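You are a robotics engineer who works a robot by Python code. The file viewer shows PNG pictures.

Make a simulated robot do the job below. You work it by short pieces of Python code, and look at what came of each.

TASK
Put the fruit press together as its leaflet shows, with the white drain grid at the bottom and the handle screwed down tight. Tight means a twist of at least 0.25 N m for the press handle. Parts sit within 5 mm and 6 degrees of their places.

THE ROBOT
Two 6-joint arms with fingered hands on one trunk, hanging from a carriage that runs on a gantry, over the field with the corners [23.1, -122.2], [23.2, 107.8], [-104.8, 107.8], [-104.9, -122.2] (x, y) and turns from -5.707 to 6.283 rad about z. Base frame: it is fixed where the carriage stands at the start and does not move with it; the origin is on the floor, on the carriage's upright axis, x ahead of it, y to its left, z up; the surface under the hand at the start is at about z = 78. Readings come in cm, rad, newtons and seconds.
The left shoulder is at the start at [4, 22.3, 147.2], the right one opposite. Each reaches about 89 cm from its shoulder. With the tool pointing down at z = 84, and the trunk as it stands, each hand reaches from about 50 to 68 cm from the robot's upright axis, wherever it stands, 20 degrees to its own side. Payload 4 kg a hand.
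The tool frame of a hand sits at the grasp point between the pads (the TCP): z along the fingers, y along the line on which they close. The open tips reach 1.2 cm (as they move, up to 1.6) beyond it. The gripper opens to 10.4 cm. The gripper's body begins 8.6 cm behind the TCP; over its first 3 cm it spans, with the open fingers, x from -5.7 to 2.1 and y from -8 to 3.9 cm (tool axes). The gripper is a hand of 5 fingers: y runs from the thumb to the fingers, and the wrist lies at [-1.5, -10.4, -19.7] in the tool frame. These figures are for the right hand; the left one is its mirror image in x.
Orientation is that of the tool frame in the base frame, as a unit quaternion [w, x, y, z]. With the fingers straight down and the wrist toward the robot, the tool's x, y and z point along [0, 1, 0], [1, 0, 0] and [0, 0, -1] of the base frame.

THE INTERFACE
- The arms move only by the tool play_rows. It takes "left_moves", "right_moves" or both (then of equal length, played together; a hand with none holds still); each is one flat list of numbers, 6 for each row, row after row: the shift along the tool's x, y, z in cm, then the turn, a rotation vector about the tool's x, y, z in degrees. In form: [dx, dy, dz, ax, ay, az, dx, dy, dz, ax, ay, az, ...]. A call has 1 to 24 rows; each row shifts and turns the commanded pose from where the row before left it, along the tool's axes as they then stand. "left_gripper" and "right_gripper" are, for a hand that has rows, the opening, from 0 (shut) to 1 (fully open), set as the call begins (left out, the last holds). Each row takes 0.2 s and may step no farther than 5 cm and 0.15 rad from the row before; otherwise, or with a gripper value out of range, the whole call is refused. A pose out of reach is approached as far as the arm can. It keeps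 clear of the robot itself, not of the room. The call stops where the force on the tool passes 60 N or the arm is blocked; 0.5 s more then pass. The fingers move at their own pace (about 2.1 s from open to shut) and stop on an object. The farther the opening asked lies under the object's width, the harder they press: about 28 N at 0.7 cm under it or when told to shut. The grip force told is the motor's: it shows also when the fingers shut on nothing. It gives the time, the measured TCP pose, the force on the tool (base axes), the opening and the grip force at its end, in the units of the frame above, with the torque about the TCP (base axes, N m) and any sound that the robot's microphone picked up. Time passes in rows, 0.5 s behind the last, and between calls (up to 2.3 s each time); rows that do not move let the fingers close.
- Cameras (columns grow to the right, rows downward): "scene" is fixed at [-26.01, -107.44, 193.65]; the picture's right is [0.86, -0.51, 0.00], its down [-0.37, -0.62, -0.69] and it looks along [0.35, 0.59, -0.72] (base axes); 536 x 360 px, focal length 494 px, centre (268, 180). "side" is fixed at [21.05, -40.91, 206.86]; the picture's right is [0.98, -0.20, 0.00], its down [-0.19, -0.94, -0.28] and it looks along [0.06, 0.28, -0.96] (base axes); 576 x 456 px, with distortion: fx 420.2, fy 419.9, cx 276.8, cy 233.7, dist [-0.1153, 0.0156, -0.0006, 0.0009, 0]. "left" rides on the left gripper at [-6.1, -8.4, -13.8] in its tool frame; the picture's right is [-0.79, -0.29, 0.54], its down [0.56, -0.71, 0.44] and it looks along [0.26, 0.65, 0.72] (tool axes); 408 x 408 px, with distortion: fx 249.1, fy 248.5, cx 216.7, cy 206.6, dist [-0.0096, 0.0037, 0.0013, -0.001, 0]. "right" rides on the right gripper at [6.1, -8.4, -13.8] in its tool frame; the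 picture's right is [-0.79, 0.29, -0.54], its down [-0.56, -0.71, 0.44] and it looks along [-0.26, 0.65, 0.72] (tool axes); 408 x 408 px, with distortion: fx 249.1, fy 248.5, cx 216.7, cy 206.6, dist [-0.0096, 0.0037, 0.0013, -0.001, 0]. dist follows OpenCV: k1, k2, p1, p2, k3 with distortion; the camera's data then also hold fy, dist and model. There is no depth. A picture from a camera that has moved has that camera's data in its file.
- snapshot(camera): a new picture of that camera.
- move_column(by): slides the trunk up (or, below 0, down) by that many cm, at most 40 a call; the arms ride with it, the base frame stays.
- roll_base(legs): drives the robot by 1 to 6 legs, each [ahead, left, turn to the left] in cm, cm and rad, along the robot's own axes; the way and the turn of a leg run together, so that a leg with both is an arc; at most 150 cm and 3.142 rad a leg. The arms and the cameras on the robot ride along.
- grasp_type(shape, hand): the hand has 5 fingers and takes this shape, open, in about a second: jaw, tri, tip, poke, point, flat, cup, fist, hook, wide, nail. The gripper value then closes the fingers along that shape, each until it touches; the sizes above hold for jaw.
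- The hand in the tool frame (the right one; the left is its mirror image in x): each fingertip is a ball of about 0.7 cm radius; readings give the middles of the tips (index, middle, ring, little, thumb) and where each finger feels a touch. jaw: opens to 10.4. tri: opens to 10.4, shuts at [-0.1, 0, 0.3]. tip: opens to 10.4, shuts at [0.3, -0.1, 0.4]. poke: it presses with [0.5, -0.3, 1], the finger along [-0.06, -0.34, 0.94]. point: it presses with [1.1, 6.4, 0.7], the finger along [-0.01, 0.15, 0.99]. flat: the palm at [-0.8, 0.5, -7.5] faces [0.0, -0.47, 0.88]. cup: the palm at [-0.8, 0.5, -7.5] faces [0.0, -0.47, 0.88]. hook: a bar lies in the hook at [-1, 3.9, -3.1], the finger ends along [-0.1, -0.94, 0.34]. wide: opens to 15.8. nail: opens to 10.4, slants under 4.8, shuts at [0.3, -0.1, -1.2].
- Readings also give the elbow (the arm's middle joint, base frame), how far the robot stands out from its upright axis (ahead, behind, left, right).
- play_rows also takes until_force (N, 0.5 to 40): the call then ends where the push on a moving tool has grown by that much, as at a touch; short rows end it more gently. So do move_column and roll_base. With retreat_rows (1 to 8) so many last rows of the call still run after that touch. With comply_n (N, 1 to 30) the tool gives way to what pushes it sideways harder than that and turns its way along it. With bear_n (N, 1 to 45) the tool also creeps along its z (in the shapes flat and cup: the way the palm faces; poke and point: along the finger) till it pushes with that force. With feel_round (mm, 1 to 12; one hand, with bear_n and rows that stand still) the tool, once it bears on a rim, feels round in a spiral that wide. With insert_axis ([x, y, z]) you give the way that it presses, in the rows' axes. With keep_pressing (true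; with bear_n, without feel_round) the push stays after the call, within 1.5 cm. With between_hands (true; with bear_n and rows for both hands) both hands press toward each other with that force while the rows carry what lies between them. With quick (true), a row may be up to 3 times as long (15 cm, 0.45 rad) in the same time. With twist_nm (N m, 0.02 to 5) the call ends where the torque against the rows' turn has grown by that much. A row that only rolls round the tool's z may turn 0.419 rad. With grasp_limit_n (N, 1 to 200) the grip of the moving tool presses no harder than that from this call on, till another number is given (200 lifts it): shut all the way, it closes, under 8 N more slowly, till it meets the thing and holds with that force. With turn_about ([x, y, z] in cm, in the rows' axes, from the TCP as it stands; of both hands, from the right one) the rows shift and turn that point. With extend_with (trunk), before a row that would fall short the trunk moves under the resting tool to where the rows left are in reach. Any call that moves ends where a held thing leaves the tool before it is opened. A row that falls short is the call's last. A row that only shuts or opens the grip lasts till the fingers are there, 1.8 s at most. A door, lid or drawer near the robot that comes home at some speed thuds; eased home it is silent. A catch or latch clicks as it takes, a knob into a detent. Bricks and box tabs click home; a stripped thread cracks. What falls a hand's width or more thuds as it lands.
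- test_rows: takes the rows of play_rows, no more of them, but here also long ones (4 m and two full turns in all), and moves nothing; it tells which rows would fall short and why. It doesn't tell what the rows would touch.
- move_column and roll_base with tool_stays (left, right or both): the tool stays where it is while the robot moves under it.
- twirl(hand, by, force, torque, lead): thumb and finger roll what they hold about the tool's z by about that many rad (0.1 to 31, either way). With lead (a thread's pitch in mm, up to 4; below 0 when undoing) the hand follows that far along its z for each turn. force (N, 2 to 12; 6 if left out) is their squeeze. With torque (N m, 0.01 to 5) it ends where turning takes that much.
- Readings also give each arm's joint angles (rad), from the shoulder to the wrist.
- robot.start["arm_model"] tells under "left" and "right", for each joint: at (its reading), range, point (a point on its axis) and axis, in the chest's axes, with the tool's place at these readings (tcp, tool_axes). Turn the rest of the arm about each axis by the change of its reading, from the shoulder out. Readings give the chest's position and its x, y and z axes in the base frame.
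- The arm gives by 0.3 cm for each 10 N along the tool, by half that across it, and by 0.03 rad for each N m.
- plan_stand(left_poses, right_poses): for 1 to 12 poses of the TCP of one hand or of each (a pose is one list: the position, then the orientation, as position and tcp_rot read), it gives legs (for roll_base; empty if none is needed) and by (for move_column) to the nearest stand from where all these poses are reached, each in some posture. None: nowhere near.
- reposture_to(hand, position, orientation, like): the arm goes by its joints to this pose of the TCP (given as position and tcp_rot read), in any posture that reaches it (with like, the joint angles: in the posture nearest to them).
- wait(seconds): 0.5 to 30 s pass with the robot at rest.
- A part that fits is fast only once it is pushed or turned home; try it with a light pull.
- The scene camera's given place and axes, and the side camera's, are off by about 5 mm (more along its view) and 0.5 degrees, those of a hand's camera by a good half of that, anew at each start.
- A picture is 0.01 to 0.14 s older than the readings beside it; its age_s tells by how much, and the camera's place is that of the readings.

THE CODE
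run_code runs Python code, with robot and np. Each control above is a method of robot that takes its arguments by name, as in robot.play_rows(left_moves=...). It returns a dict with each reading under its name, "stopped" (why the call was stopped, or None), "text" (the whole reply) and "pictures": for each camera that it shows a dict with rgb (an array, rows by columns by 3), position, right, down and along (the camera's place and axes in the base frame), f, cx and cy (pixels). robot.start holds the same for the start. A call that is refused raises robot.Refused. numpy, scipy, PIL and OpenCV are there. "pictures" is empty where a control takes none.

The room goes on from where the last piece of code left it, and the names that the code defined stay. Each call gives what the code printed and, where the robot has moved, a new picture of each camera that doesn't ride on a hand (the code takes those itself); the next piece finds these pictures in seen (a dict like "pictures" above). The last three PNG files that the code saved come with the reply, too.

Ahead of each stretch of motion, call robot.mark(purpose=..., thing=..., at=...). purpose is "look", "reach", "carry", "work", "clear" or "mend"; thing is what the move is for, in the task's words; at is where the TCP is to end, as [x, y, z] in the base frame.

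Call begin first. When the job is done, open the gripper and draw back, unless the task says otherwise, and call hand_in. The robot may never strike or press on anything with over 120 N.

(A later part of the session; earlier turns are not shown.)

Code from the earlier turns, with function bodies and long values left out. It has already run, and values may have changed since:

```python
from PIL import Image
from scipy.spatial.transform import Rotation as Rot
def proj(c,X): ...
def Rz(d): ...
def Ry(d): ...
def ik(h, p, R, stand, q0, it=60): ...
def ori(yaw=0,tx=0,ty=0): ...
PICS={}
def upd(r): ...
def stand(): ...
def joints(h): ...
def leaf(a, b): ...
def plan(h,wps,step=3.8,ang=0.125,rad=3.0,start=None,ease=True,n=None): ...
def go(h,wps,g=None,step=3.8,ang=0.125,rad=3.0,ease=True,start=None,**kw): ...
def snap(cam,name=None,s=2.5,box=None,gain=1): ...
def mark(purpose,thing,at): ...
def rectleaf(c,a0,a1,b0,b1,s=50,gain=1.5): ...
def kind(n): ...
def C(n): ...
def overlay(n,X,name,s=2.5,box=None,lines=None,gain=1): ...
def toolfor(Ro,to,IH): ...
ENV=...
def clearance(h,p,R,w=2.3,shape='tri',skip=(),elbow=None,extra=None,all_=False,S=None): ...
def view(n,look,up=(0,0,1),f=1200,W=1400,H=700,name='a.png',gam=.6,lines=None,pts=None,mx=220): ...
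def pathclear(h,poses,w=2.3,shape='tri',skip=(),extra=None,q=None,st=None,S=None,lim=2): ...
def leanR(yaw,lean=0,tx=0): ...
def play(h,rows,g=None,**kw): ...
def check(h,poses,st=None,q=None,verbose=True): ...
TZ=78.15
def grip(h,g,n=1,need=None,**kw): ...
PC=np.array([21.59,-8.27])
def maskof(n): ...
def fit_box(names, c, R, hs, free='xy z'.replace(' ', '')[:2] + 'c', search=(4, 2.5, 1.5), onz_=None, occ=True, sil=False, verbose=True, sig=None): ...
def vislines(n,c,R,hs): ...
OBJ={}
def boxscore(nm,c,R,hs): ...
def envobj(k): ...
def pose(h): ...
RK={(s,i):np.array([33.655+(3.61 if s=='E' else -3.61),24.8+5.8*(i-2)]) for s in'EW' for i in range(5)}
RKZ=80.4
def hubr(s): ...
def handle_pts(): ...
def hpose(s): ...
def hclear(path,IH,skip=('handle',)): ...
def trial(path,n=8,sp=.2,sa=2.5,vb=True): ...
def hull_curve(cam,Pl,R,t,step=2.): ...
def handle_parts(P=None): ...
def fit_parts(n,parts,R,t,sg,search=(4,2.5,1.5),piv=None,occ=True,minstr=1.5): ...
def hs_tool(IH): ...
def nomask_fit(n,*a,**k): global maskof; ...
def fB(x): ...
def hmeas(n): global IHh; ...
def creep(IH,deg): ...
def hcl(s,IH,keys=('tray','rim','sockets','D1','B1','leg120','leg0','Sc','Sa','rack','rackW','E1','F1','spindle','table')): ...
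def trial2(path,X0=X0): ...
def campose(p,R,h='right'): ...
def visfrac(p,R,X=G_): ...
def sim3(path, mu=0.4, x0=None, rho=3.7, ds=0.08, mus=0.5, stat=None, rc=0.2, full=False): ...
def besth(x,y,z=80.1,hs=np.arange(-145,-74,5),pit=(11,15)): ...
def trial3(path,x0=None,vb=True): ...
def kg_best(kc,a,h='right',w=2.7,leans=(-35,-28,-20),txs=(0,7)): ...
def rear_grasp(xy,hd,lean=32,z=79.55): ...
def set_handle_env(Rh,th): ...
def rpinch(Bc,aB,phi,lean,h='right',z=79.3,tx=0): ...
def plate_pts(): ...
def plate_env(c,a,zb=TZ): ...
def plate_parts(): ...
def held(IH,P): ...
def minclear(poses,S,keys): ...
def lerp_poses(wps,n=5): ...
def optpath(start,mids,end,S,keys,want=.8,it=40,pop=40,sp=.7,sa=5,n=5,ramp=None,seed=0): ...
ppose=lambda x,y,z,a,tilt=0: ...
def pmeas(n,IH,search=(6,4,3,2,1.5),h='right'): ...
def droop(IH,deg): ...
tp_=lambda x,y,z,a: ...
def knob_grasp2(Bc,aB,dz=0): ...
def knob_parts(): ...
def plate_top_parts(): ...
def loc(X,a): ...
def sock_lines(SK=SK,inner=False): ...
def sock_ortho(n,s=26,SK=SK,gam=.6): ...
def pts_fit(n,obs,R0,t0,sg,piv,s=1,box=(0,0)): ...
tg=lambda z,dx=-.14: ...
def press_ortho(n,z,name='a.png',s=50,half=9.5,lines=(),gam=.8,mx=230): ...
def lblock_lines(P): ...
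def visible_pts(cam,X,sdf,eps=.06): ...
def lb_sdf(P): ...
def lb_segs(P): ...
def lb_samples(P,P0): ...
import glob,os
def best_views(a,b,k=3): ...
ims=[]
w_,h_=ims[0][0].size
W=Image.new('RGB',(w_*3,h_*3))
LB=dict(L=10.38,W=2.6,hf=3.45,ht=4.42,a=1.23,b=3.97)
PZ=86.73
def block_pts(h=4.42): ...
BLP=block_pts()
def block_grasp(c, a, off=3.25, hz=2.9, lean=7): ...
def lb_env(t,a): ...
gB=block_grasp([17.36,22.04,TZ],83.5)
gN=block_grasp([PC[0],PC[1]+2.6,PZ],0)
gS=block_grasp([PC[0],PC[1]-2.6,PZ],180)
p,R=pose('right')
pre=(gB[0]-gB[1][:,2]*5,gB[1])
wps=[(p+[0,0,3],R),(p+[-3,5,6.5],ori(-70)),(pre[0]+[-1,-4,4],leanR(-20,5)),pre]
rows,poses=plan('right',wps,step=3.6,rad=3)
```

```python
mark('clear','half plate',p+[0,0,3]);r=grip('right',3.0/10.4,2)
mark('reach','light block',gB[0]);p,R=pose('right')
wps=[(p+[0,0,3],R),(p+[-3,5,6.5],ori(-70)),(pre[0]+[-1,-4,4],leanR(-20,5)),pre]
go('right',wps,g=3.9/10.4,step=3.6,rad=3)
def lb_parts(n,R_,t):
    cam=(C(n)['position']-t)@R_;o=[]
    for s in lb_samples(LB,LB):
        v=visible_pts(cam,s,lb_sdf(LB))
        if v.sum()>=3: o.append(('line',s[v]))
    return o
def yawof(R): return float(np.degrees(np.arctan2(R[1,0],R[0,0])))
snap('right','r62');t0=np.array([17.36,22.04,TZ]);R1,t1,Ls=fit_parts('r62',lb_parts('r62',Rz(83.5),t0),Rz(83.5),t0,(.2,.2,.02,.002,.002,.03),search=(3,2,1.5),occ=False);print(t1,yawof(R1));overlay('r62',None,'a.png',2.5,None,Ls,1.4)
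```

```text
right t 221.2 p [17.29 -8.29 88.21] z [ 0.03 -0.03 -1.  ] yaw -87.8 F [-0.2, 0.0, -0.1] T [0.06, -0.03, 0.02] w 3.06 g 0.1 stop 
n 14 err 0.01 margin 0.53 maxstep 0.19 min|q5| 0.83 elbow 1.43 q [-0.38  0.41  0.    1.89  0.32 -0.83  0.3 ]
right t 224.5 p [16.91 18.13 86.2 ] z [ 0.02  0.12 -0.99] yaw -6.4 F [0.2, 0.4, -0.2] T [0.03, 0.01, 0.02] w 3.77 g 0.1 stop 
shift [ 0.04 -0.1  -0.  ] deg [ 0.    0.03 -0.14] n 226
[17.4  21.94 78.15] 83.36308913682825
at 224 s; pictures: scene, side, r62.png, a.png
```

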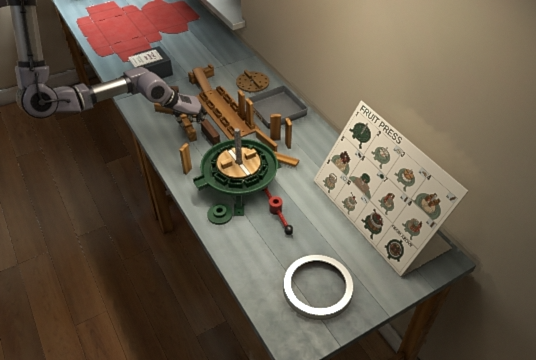

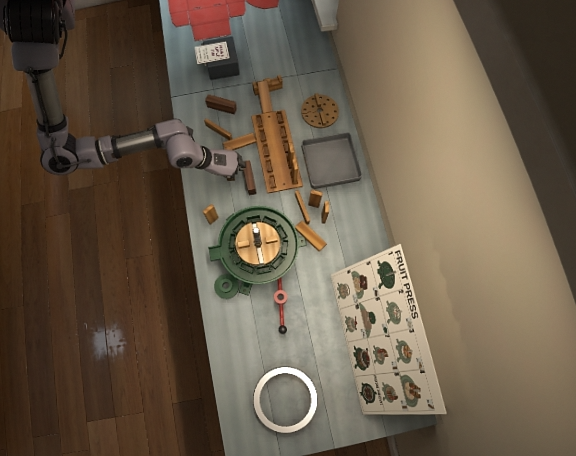

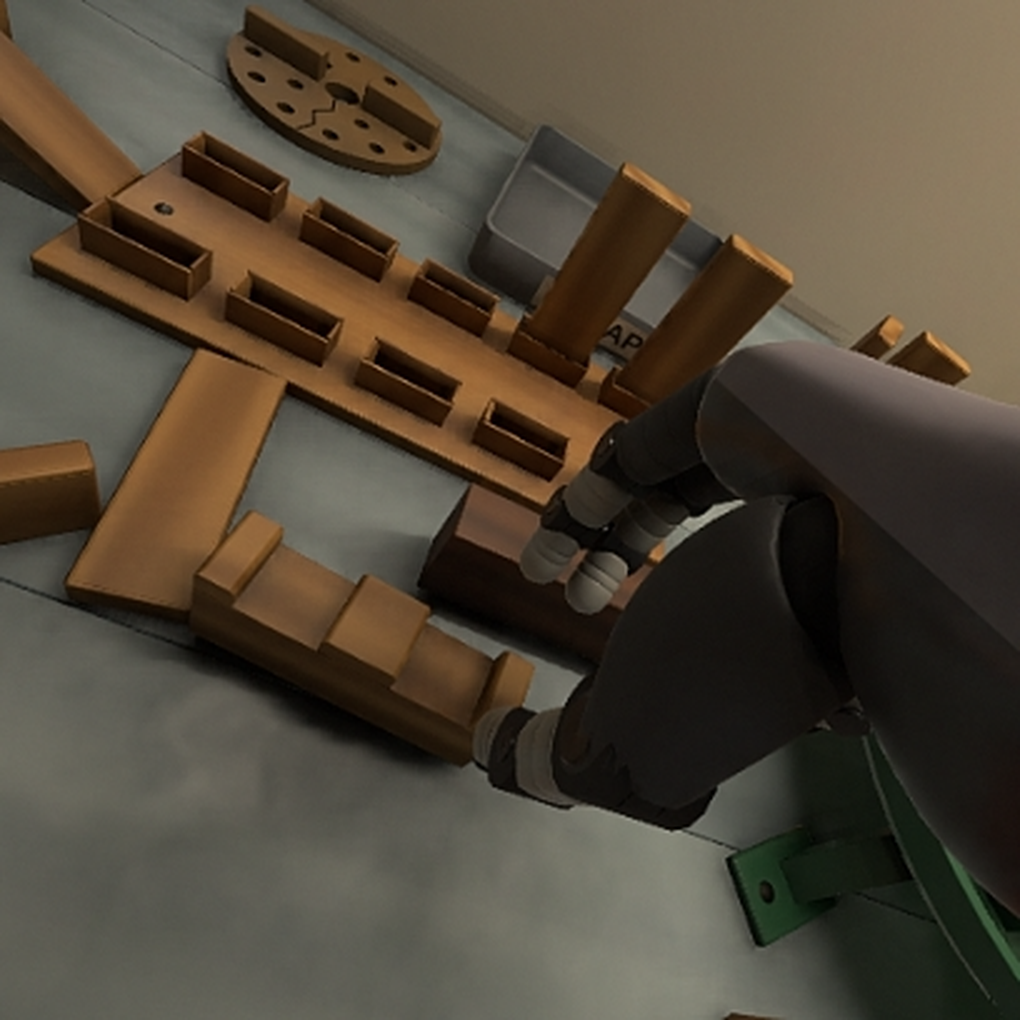

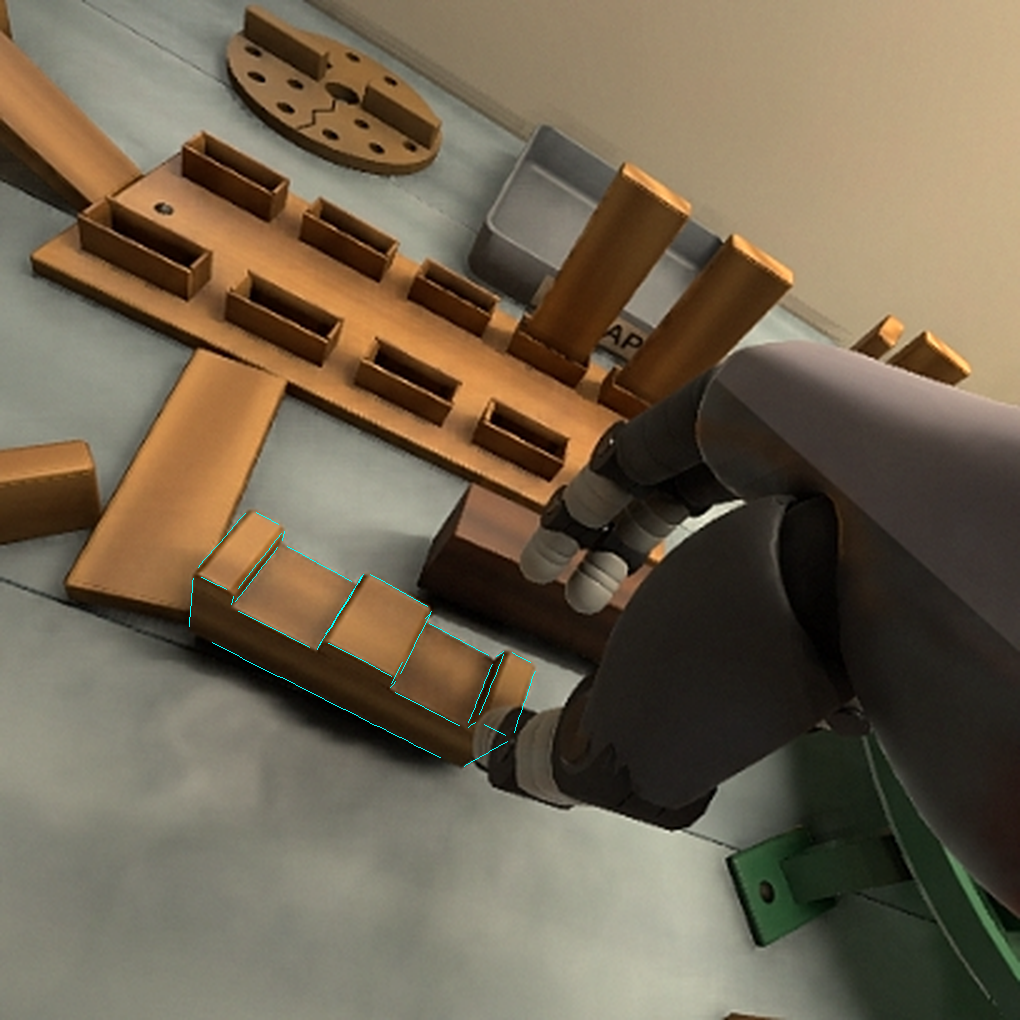

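```python
gB=block_grasp(t1,yawof(R1));go('right',[(gB[0]+[0,-.1,2],gB[1]),gB],step=2,rad=.8)
r=grip('right',0,3,need=10,grasp_limit_n=25)
p,R=pose('right');IHb=(R.T@R1,R.T@(t1-p));ENV.pop('B1');OBJ.pop('B1')
def bpose(dx,dy,z,a,IH): return toolfor(Rz(a),[PC[0]+dx,PC[1]+dy,z],IH)
prep=bpose(0,3.0,89.3,0,IHb)
wps=[(p+[0,-.2,5],R),(p+[-.5,-5,11.5],leanR(-30,7)),(prep[0]+[-.5,4.5,1.8],leanR(-85,7)),prep]
rows,poses=plan('right',wps,step=3.6,rad=3);w=pathclear('right',poses[1:],2.3,extra=held(IHb,BLP),lim=2.5)
mark('carry','light block, to the north side of the spindle',bpose(0,2.6,PZ,0,IHb)[0])
def bmeas(n,IH,parts=lb_parts,search=(8,5,3,2,1.5)):
    snap('right',n);p,R=pose('right');Rb,tb=R@IH[0],p+R@IH[1]
    for k in range(2): Rb,tb,Ls=fit_parts(n,parts(n,Rb,tb),Rb,tb,(.08,.08,.08,.06,.06,.04),search=search if k==0 else (2,1.5),piv=p,occ=True)
    print(tb,'yaw %.1f'%yawof(Rb),'up',Rb[:,2]);overlay(n,None,'a.png',2.5,None,Ls+sock_lines(),1.3);return (R.T@Rb,R.T@(tb-p))
if all(v[0]>.6 for v in w.values()):
    go('right',wps,step=3.6,rad=3);IHb2=bmeas('r63',IHb)
```

```text
n 5 err 0.00 margin 0.65 maxstep 0.05 min|q5| 0.73 elbow 1.72 q [-0.33  0.33  0.    1.72  0.32 -0.73  0.2 ]
right t 225.8 p [16.93 18.66 81.7 ] z [ 0.01  0.12 -0.99] yaw -6.5 F [-0.6, -0.2, -0.1] T [0.02, 0.0, 0.0] w 3.77 g 0.0 stop 
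right t 227.5 p [16.94 18.64 81.74] z [ 0.01  0.12 -0.99] yaw -6.5 F [0.2, 0.5, -0.2] T [-0.03, 0.02, 0.02] w 2.03 g 25.1 stop 
    right_touch: [[0.73, 1.31, 0.28], [-0.94, 1.27, 0.41], -, -, [0.0, -1.29, 0.32]]
clear {'spindle': (0.75, 'sph2', 'row12'), 'plateB': (1.28, 'sph37', 'row13'), 'plateA': (1.4, 'sph73', 'row13')}
n 15 err 0.00 margin 0.47 maxstep 0.20 min|q5| 0.78 elbow 1.60 q [-0.12  0.67  0.    1.6   0.01 -1.4   1.71]
right t 231.1 p [18.08 -4.9  92.69] z [ 0.12  0.01 -0.99] yaw -89.7 F [0.3, -0.2, -0.5] T [-0.01, 0.05, -0.01] w 1.98 g 24.7 stop 
    right_touch: [[0.78, 1.41, 0.32], [-0.99, 1.34, 0.42], -, -, [0.0, -1.27, 0.35]]
shift [0.03 0.01 0.04] deg [ 0.76  0.59 -1.4 ] n 175
shift [-0.    0.02  0.03] deg [ 0.01  0.23 -0.13] n 178
[21.39 -4.97 89.12] yaw -1.4 up [ 0.01 -0.02  1.  ]
at 231 s; pictures: scene, side, r63.png, a.png
```

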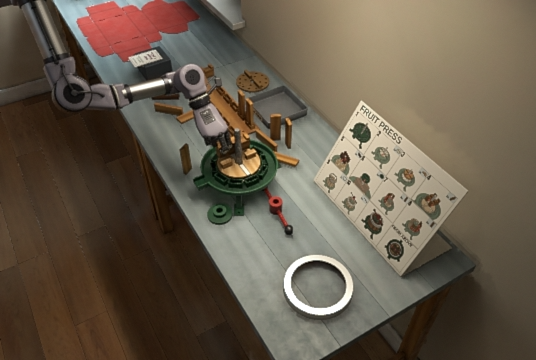

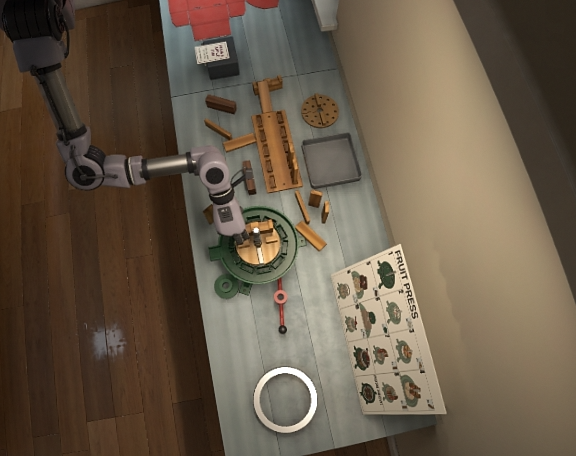

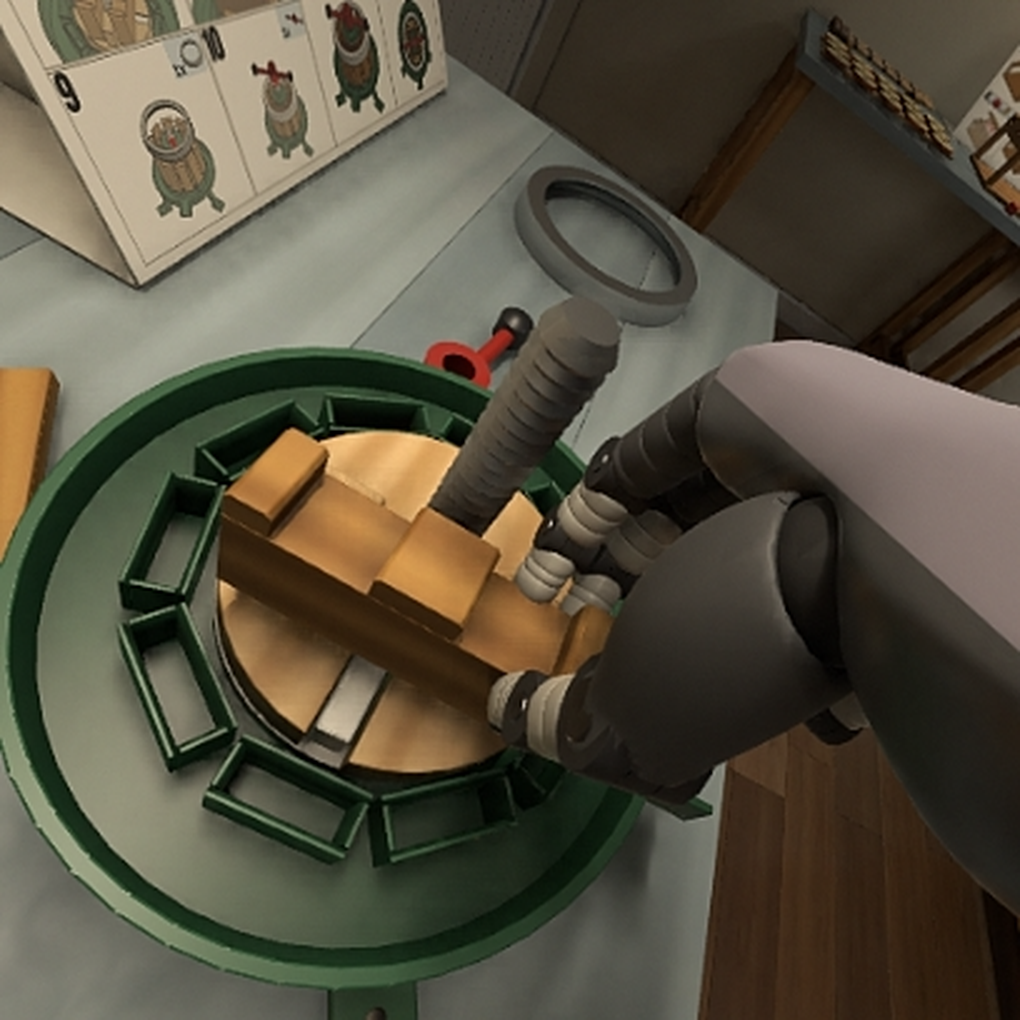

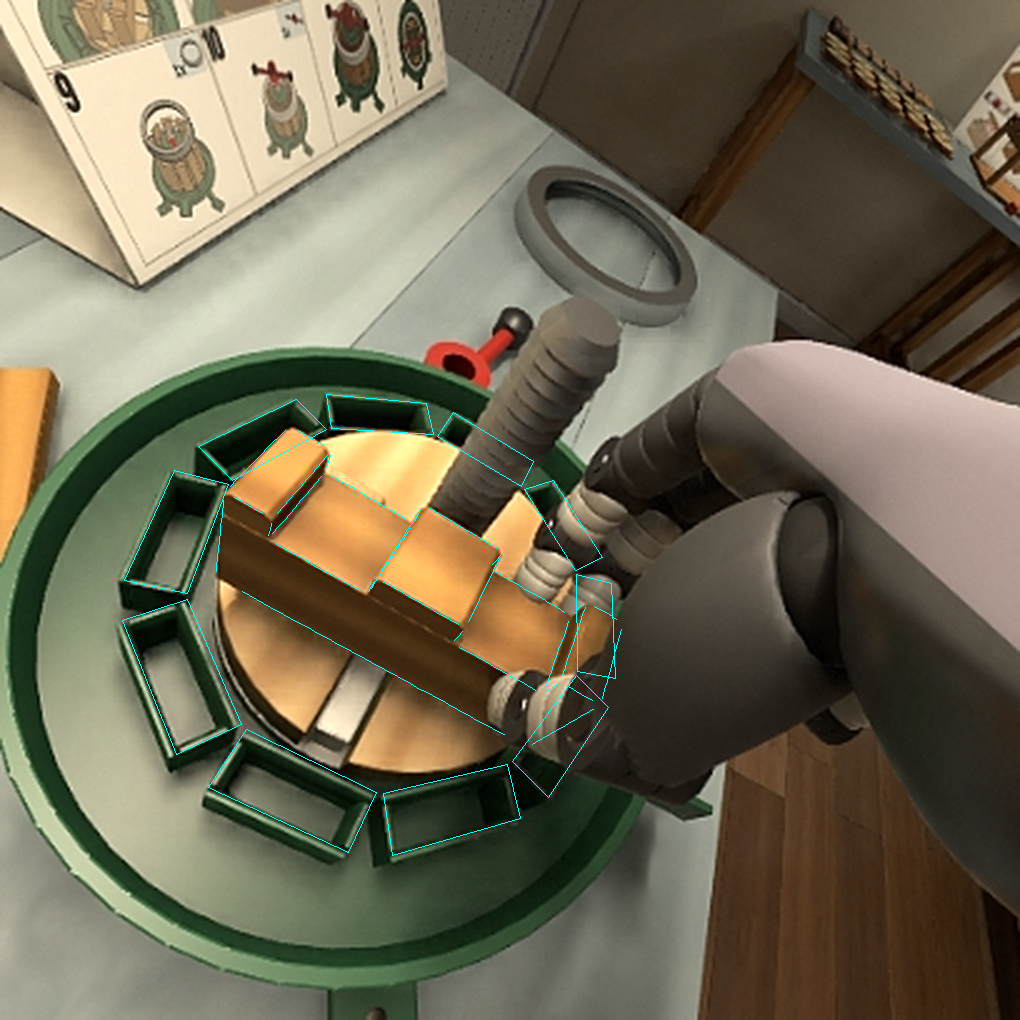

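```python
print(prep[0])
def sock_reg(n,hide=None,sg=(.3,.3,.05,.002,.002,.006),sdfs=()):
    # where the socket ring appears in this picture (shift of the world), from the walls' outer top edges
    cam=C(n)['position'];parts=[]
    for L in sock_lines():
        for a,b in zip(L[:-1],L[1:]):
            m=int(np.linalg.norm(b-a)/.2);s=a+np.outer(np.linspace(.12,.88,m),b-a);v=np.ones(m,bool)
            d=cam-s;d/=np.linalg.norm(d,axis=1,keepdims=True)
            for f in (ENV['spindle'],ENV['plateA'],ENV['plateB'])+tuple(sdfs):
                for t in np.arange(.3,16,.4): v&=f(s+d*t)>.15
            if v.sum()>=4: parts.append(('line',s[v]-np.r_[PC,86.3]))
    R1,t1,Ls=fit_parts(n,parts,np.eye(3),np.r_[PC,86.3],sg,search=(3.5,2,1.2),occ=False);return t1-np.r_[PC,86.3],Ls
snap('right','r64');p,R=pose('right');print(p,PICS['r63']['tp'],PICS['r63']['age_s'] if 'age_s' in PICS['r63'] else '')
Rb,tb=R@IHb2[0],p+R@IHb2[1];fb_=lambda X:lb_sdf(LB)((X-tb)@Rb)
for n in('r63','r64','r60','r61'): d,Ls=sock_reg(n,sdfs=(fb_,) if n>'r62' else ())
d,Ls=sock_reg('r64',sdfs=(fb_,));overlay('r64',None,'a.png',4,(30,140,280,370),Ls,1.6)
```

```text
[18.26 -5.19 92.9 ]
[18.08 -4.9  92.69] [18.08 -4.9  92.69] 0.033
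shift [ 0.02  0.06 -0.07] deg [ 0.04  0.01 -0.05] n 315
shift [ 0.01  0.06 -0.06] deg [ 0.04  0.01 -0.05] n 314
shift [ 0.11 -0.04 -0.07] deg [-0.01  0.01  0.09] n 294
shift [ 0.06 -0.01 -0.07] deg [0.01 0.04 0.15] n 302
shift [ 0.01  0.06 -0.06] deg [ 0.04  0.01 -0.05] n 314
at 231 s; pictures: r64.png, a.png
```

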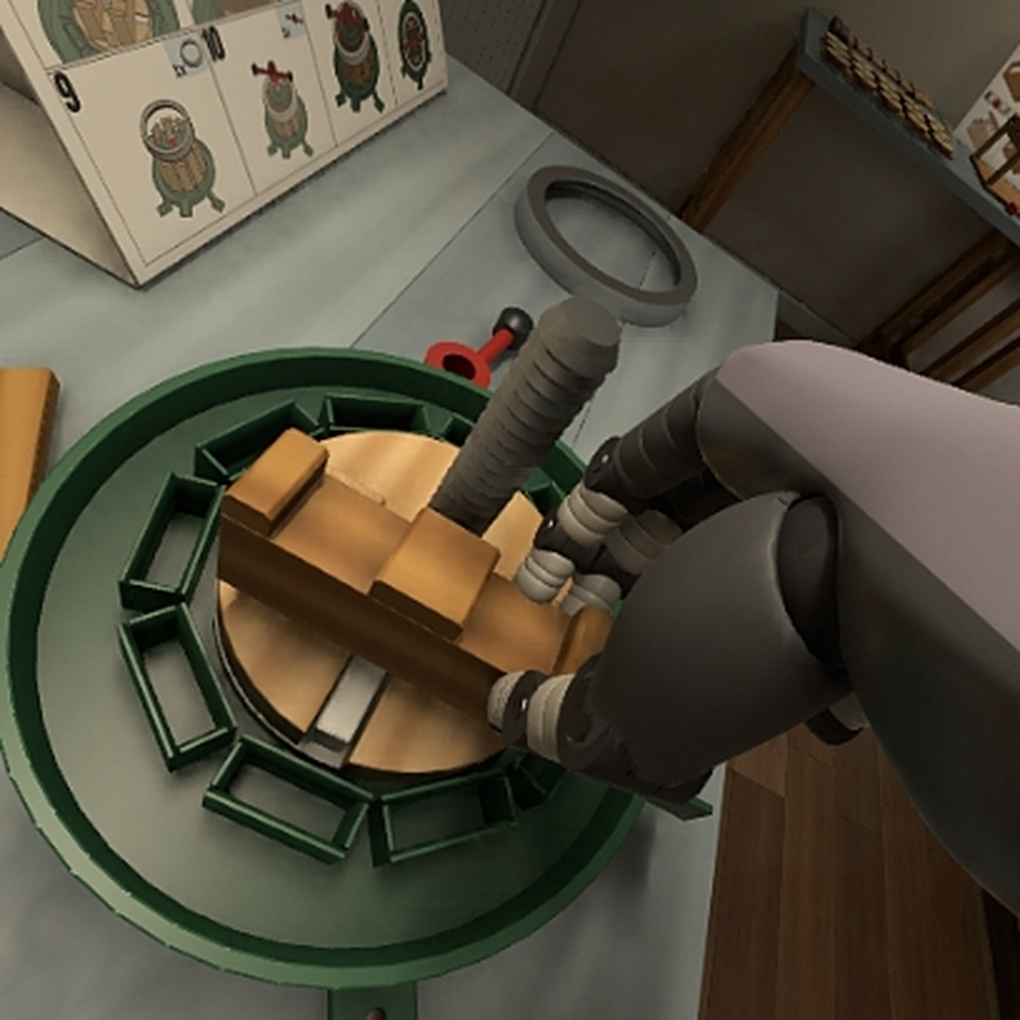

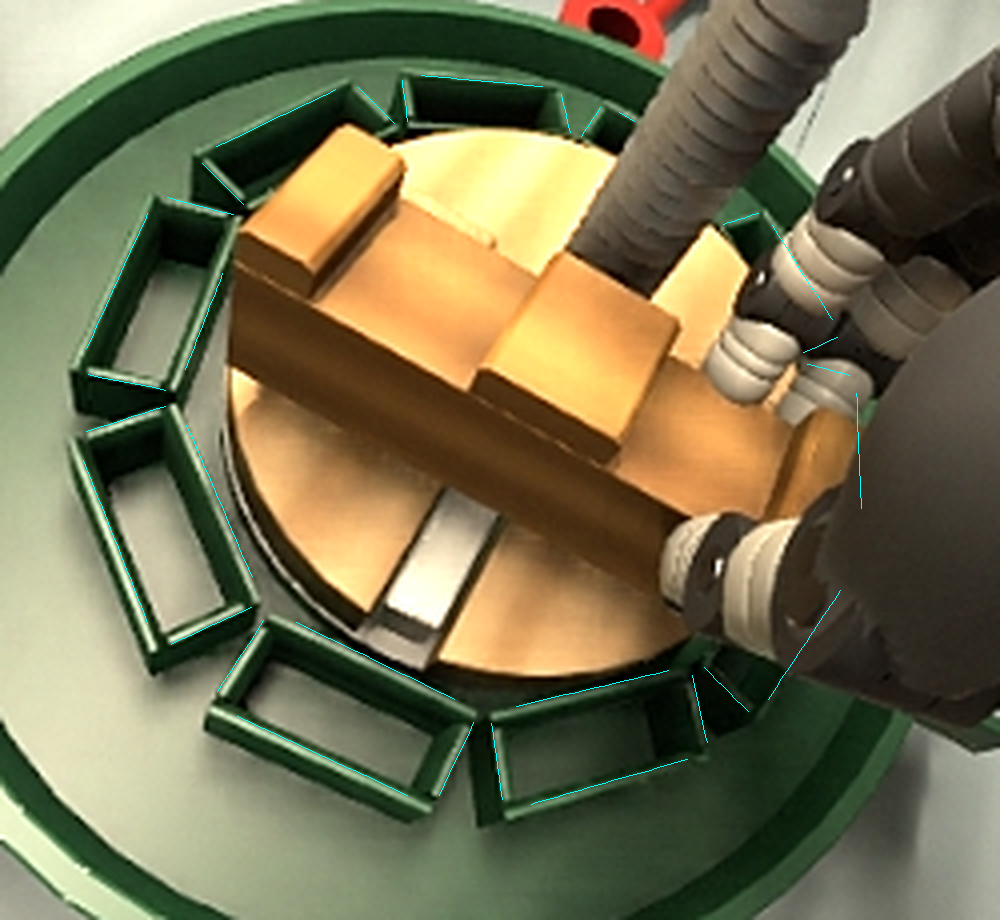

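```python
IHb=IHb2
go('right',[bpose(.03,2.68,87.5,0,IHb)],step=.7,ang=.03,ease=False)
p,R=pose('right');print(p+R@IHb[1],yawof(R@IHb[0]))
r=go('right',[bpose(.03,2.68,87.1,0,IHb),bpose(.03,2.68,86.35,0,IHb)],step=.3,rad=0,ease=False,until_force=3.5)
IHb2=bmeas('r65',IHb,search=(3,2,1.5));p,R=pose('right');Rb,tb=R@IHb2[0],p+R@IHb2[1];d,_=sock_reg('r65',sdfs=(fb_,));print('rel',tb[:2]-PC-d[:2])
```

```text
n 3 err 0.01 margin 0.64 maxstep 0.03 min|q5| 1.31 elbow 1.54 q [-0.13  0.64  0.    1.54 -0.04 -1.31  1.71]
right t 232.2 p [18.42 -5.89 91.12] z [ 0.14 -0.01 -0.99] yaw -88.5 F [0.2, -0.6, -0.5] T [0.02, 0.01, -0.01] w 1.92 g 25.0 stop 
    right_touch: [[0.66, 1.38, 0.18], [-1.04, 1.26, 0.41], -, -, [0.02, -1.28, 0.36]]
[21.79 -5.95 87.6 ] -0.18156637109746585
n 5 err 0.00 margin 0.70 maxstep 0.01 min|q5| 1.28 elbow 1.51 q [-0.12  0.62  0.    1.51 -0.06 -1.28  1.7 ]
right t 233.7 p [18.33 -5.39 90.39] z [ 0.14 -0.01 -0.99] yaw -88.5 F [0.0, 0.8, 0.6] T [0.0, 0.01, 0.0] w 1.98 g 24.6 stop stopped in row 5 (right hand): the force on the tool changed by as muc
    right_touch: [[0.72, 1.31, 0.37], [-1.0, 1.27, 0.47], -, -, [-0.01, -1.4, 0.31]]
shift [0.   0.01 0.01] deg [-0.14 -0.19 -0.02] n 180
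shift [-0.    0.    0.01] deg [-0.02  0.05 -0.02] n 179
[21.7  -5.45 86.9 ] yaw -0.2 up [-0.  0.  1.]
shift [ 0.04  0.02 -0.15] deg [ 0.01  0.08 -0.04] n 299
rel [0.08 2.8 ]
at 234 s; pictures: scene, side, r65.png, a.png
```

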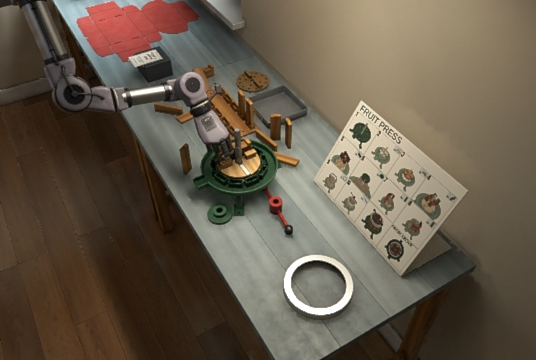

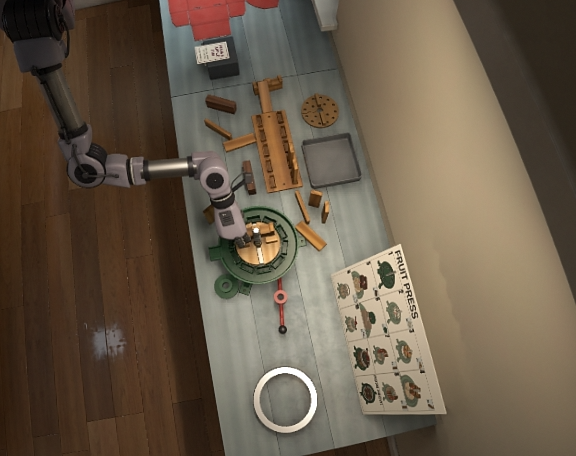

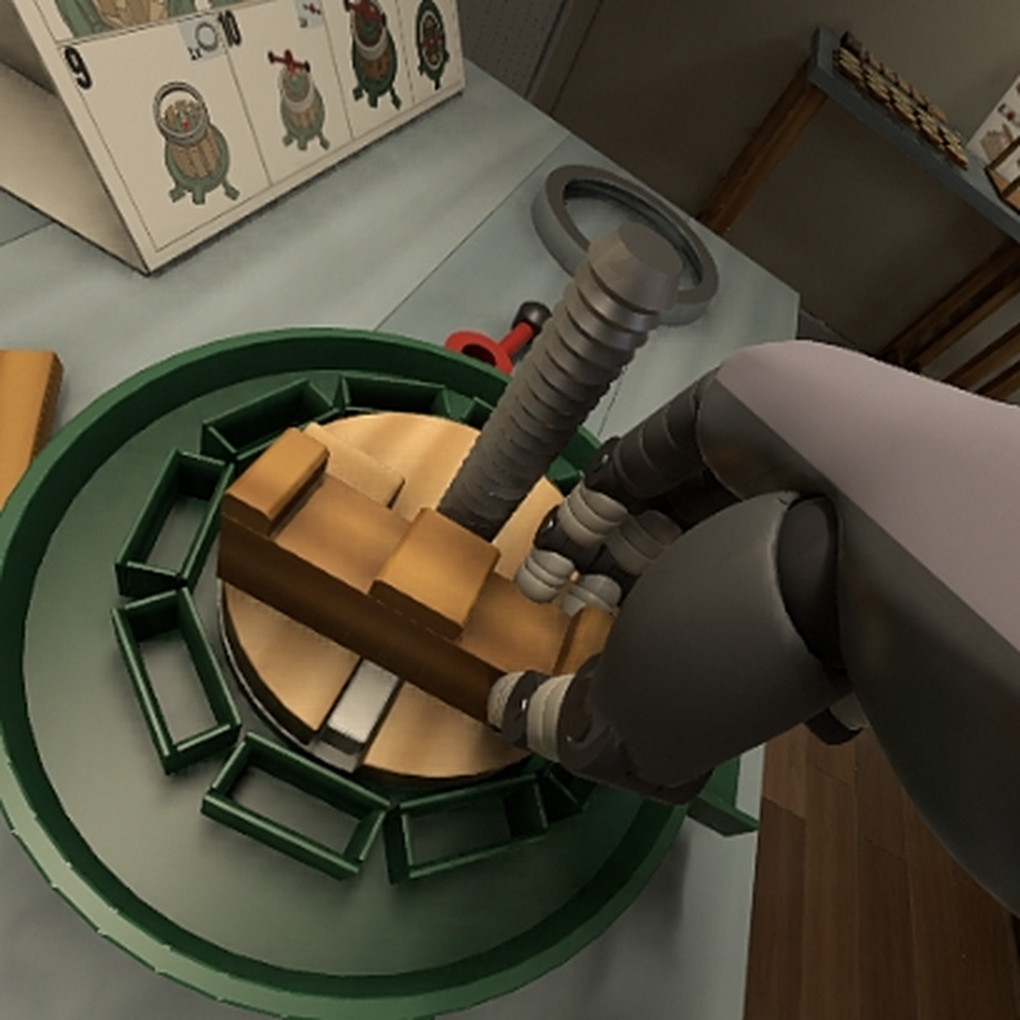

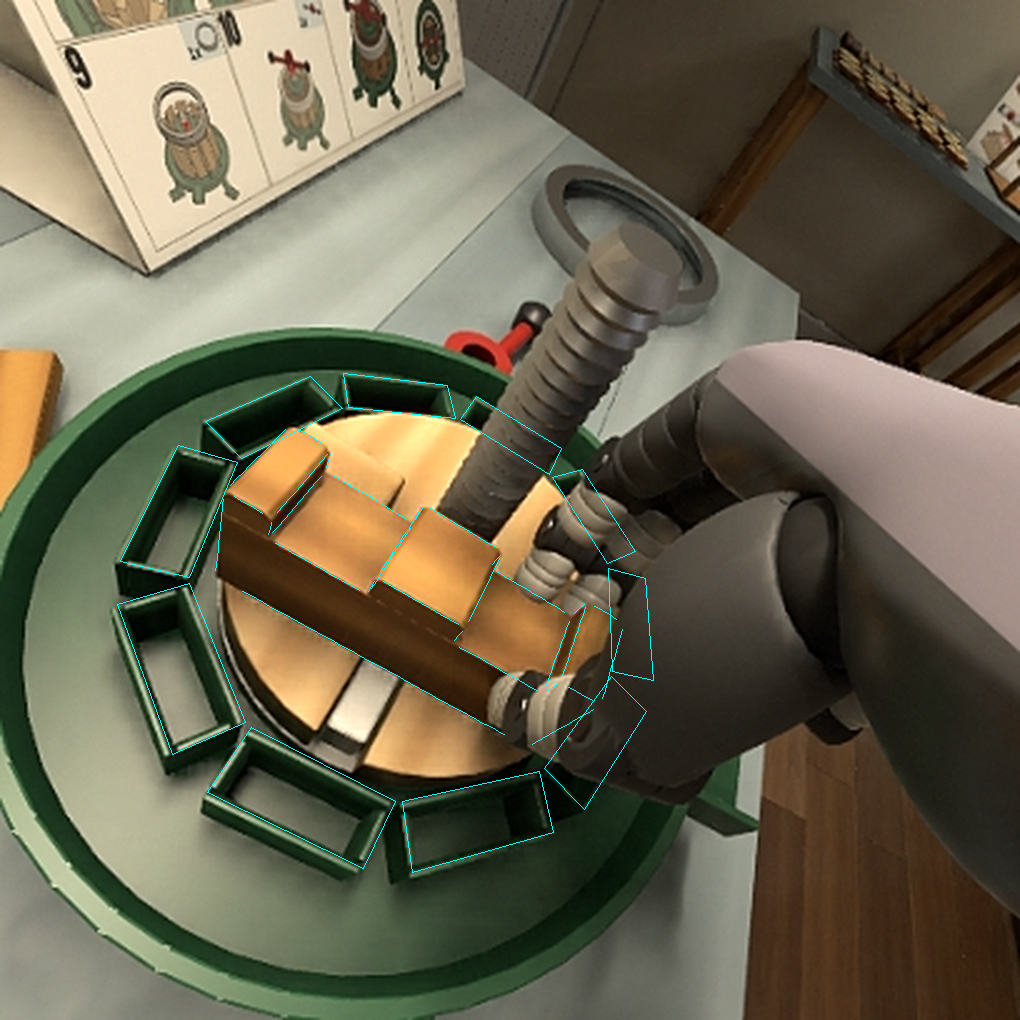

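```python
# keep track of the commanded pose, since rows add to it and not to the measured one
CMD={};_play0=play
def compose(P,rows):
    p,R=P[0].copy(),P[1].copy()
    for r_ in np.atleast_2d(rows): p=p+R@r_[:3];R=R@Rot.from_rotvec(np.radians(r_[3:])).as_matrix()
    return p,R
def anchor(h): CMD[h]=dict(P=pose(h),obs=[])
def cmd(h):
    if h not in CMD: anchor(h)
    return CMD[h]['P']
def play(h,rows,g=None,**kw):
    P=compose(cmd(h),rows);r=_play0(h,rows,g,**kw)
    if r['stopped'] or any(k in kw for k in('bear_n','comply_n','turn_about')): anchor(h);return r
    p,R=pose(h);ep=p-P[0];er=Rot.from_matrix(R@P[1].T).as_rotvec();print('   meas-cmd',np.round(ep,2),np.round(np.degrees(er),2))
    if np.linalg.norm(ep)>.7: anchor(h);return r
    n=len(CMD[h]['obs'])+2;k=max(.3,1/n)*(1 if np.abs(rows).sum()>0 else .3);CMD[h]['obs'].append(ep)
    CMD[h]['P']=(P[0]+k*ep,Rot.from_rotvec(k*er).as_matrix()@P[1]);return r
def go(h,wps,g=None,step=3.8,ang=0.125,rad=3.0,ease=True,**kw):
    rows,poses=plan(h,wps,step,ang,rad,ease=ease,start=cmd(h));e,m,q=check(h,poses)
    if e>0.5: raise Exception('out of reach in my model')
    return play(h,rows,g,**kw)
def drive(x,y,hd=0):
    st=stand();d=Rz(st[3])[:2,:2].T@[x-st[0],y-st[1]];r=upd(robot.roll_base(legs=[[float(d[0]),float(d[1]),float(np.radians(hd-st[3])) if abs(hd-st[3])>1.5 else 0.]]));CMD.clear();print('stand',stand(),r['stopped']);return r
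LN=(np.array([PC[0]+.07,PC[1]+2.7,PZ]),-.2);ENV['LN']=lb_env(*LN)
mark('clear','light block',p+[0,0,3]);r=grip('right',3.4/10.4,2)
for n in('r45','r41','r62','l1','l2'): print(n,proj(C(n),np.array([[34,45,81.5],[35.5,50,81]])))
ims=[view(n,[34.5,46,80.5],f=36*np.linalg.norm(C(n)['position']-[34.5,46,80.5]),W=700,H=520,name=None,gam=.7,mx=190,lines=vislines(n,*OBJ['B2']),up=(0,1,0) if n=='SD' else (0,0,1))['img'] for n in('l1','l2','r38','SD')]
W=Image.new('RGB',(1400,1040));[W.paste(i,(700*(k%2),520*(k//2))) for k,i in enumerate(ims)];W.save('a.png')
```

```text
right t 235.3 p [18.32 -5.39 90.37] z [ 0.14 -0.01 -0.99] yaw -88.5 F [-0.4, -0.1, 0.2] T [0.0, -0.01, 0.02] w 3.54 g 0.0 stop 
   meas-cmd [-0.01  0.01 -0.02] [-0.   -0.02  0.01]
r45 [[69.75 51.5 ]
 [17.95 -4.04]]
r41 [[ 76.73  12.42]
 [ 54.09 -18.76]]
r62 [[ -8.98  21.61]
 [-51.78  -7.75]]
l1 [[322.31 133.96]
 [289.73 150.84]]
l2 [[333.76 205.24]
 [294.79 219.63]]
at 235 s; pictures: scene, side, a.png
```

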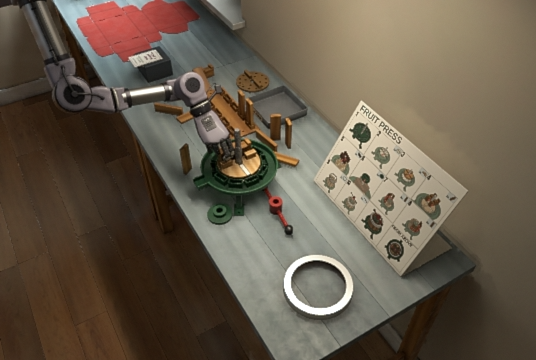

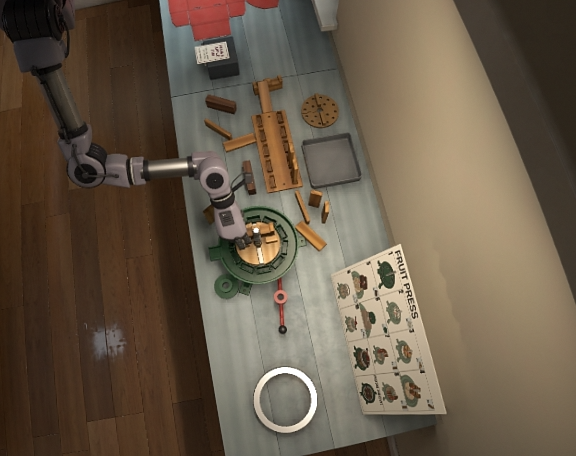

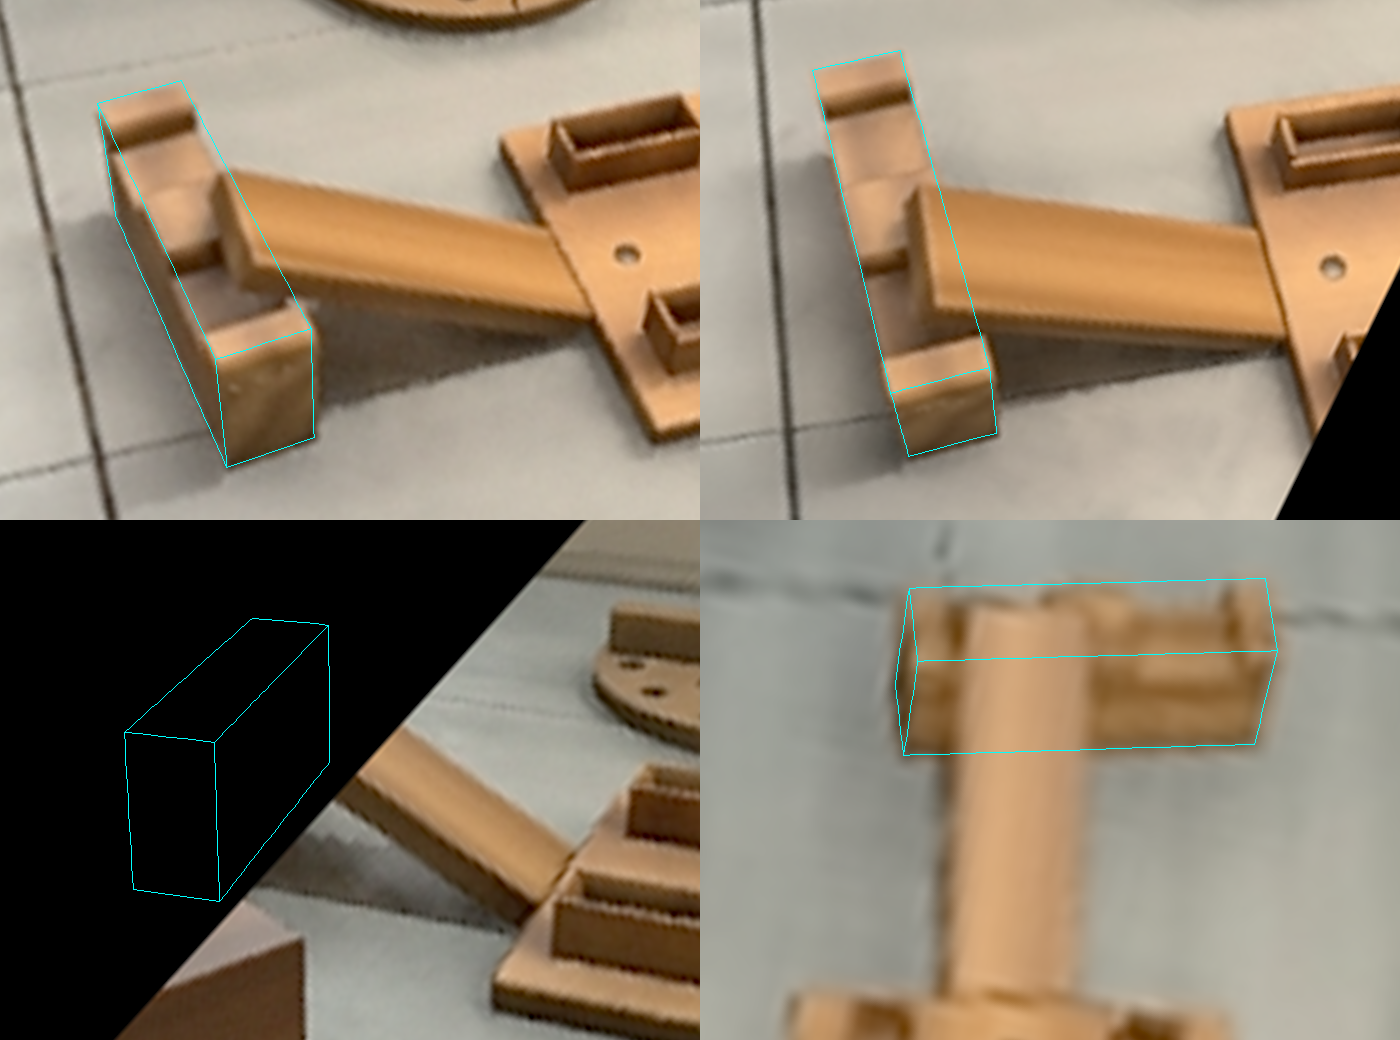

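```python
HS=np.array([1.78,.57,5.49])
def stave_R(az,el):
    # local x width, y thickness, z length toward the top end
    z=Rz(az)@Ry(-el)@np.array([1.,0,0]);x=Rz(az)@np.array([0,-1.,0]);return np.c_[x,np.cross(z,x),z]
nm=['l1','l2','r38','r45','r41','r62','SD'];best=None
for el in(22,25,28):
    for dy in(-.3,.2):
        Rl=stave_R(92,el);c0=np.array([33.8,44.7+dy,TZ+5.49*np.sin(np.radians(el))+.57*np.cos(np.radians(el))])
        o=fit_box(nm,c0,Rl,HS,'xyabc',onz_=TZ,verbose=False);sc=boxscore(nm,*o)
        if best is None or sc>best[0]: best=(sc,o)
OBJ['L2']=best[1];envobj('L2');c,Rl,_=best[1];print(c,Rl[:,2],Rl[:,0],np.degrees(np.arcsin(Rl[2,2])),'top end',c+5.49*Rl[:,2])
ims=[view(n,[34.5,46,80.5],f=36*np.linalg.norm(C(n)['position']-[34.5,46,80.5]),W=700,H=420,name=None,gam=.7,mx=190,lines=vislines(n,*OBJ['L2']),up=(0,1,0) if n=='SD' else (0,0,1))['img'] for n in('l1','l2','r45','SD')]
W=Image.new('RGB',(1400,840));[W.paste(i,(700*(k%2),420*(k//2))) for k,i in enumerate(ims)];W.save('a.png')
print(RK,RKZ)
```

```text
[33.51 44.64 81.24] [0.01 0.89 0.46] [ 1.    0.   -0.02] 27.568161179942514 top end [33.56 49.5  83.78]
{('E', 0): array([37.27, 13.2 ]), ('E', 1): array([37.27, 19.  ]), ('E', 2): array([37.27, 24.8 ]), ('E', 3): array([37.27, 30.6 ]), ('E', 4): array([37.27, 36.4 ]), ('W', 0): array([30.05, 13.2 ]), ('W', 1): array([30.05, 19.  ]), ('W', 2): array([30.05, 24.8 ]), ('W', 3): array([30.05, 30.6 ]), ('W', 4): array([30.05, 36.4 ])} 80.4
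at 235 s; pictures: a.png
```

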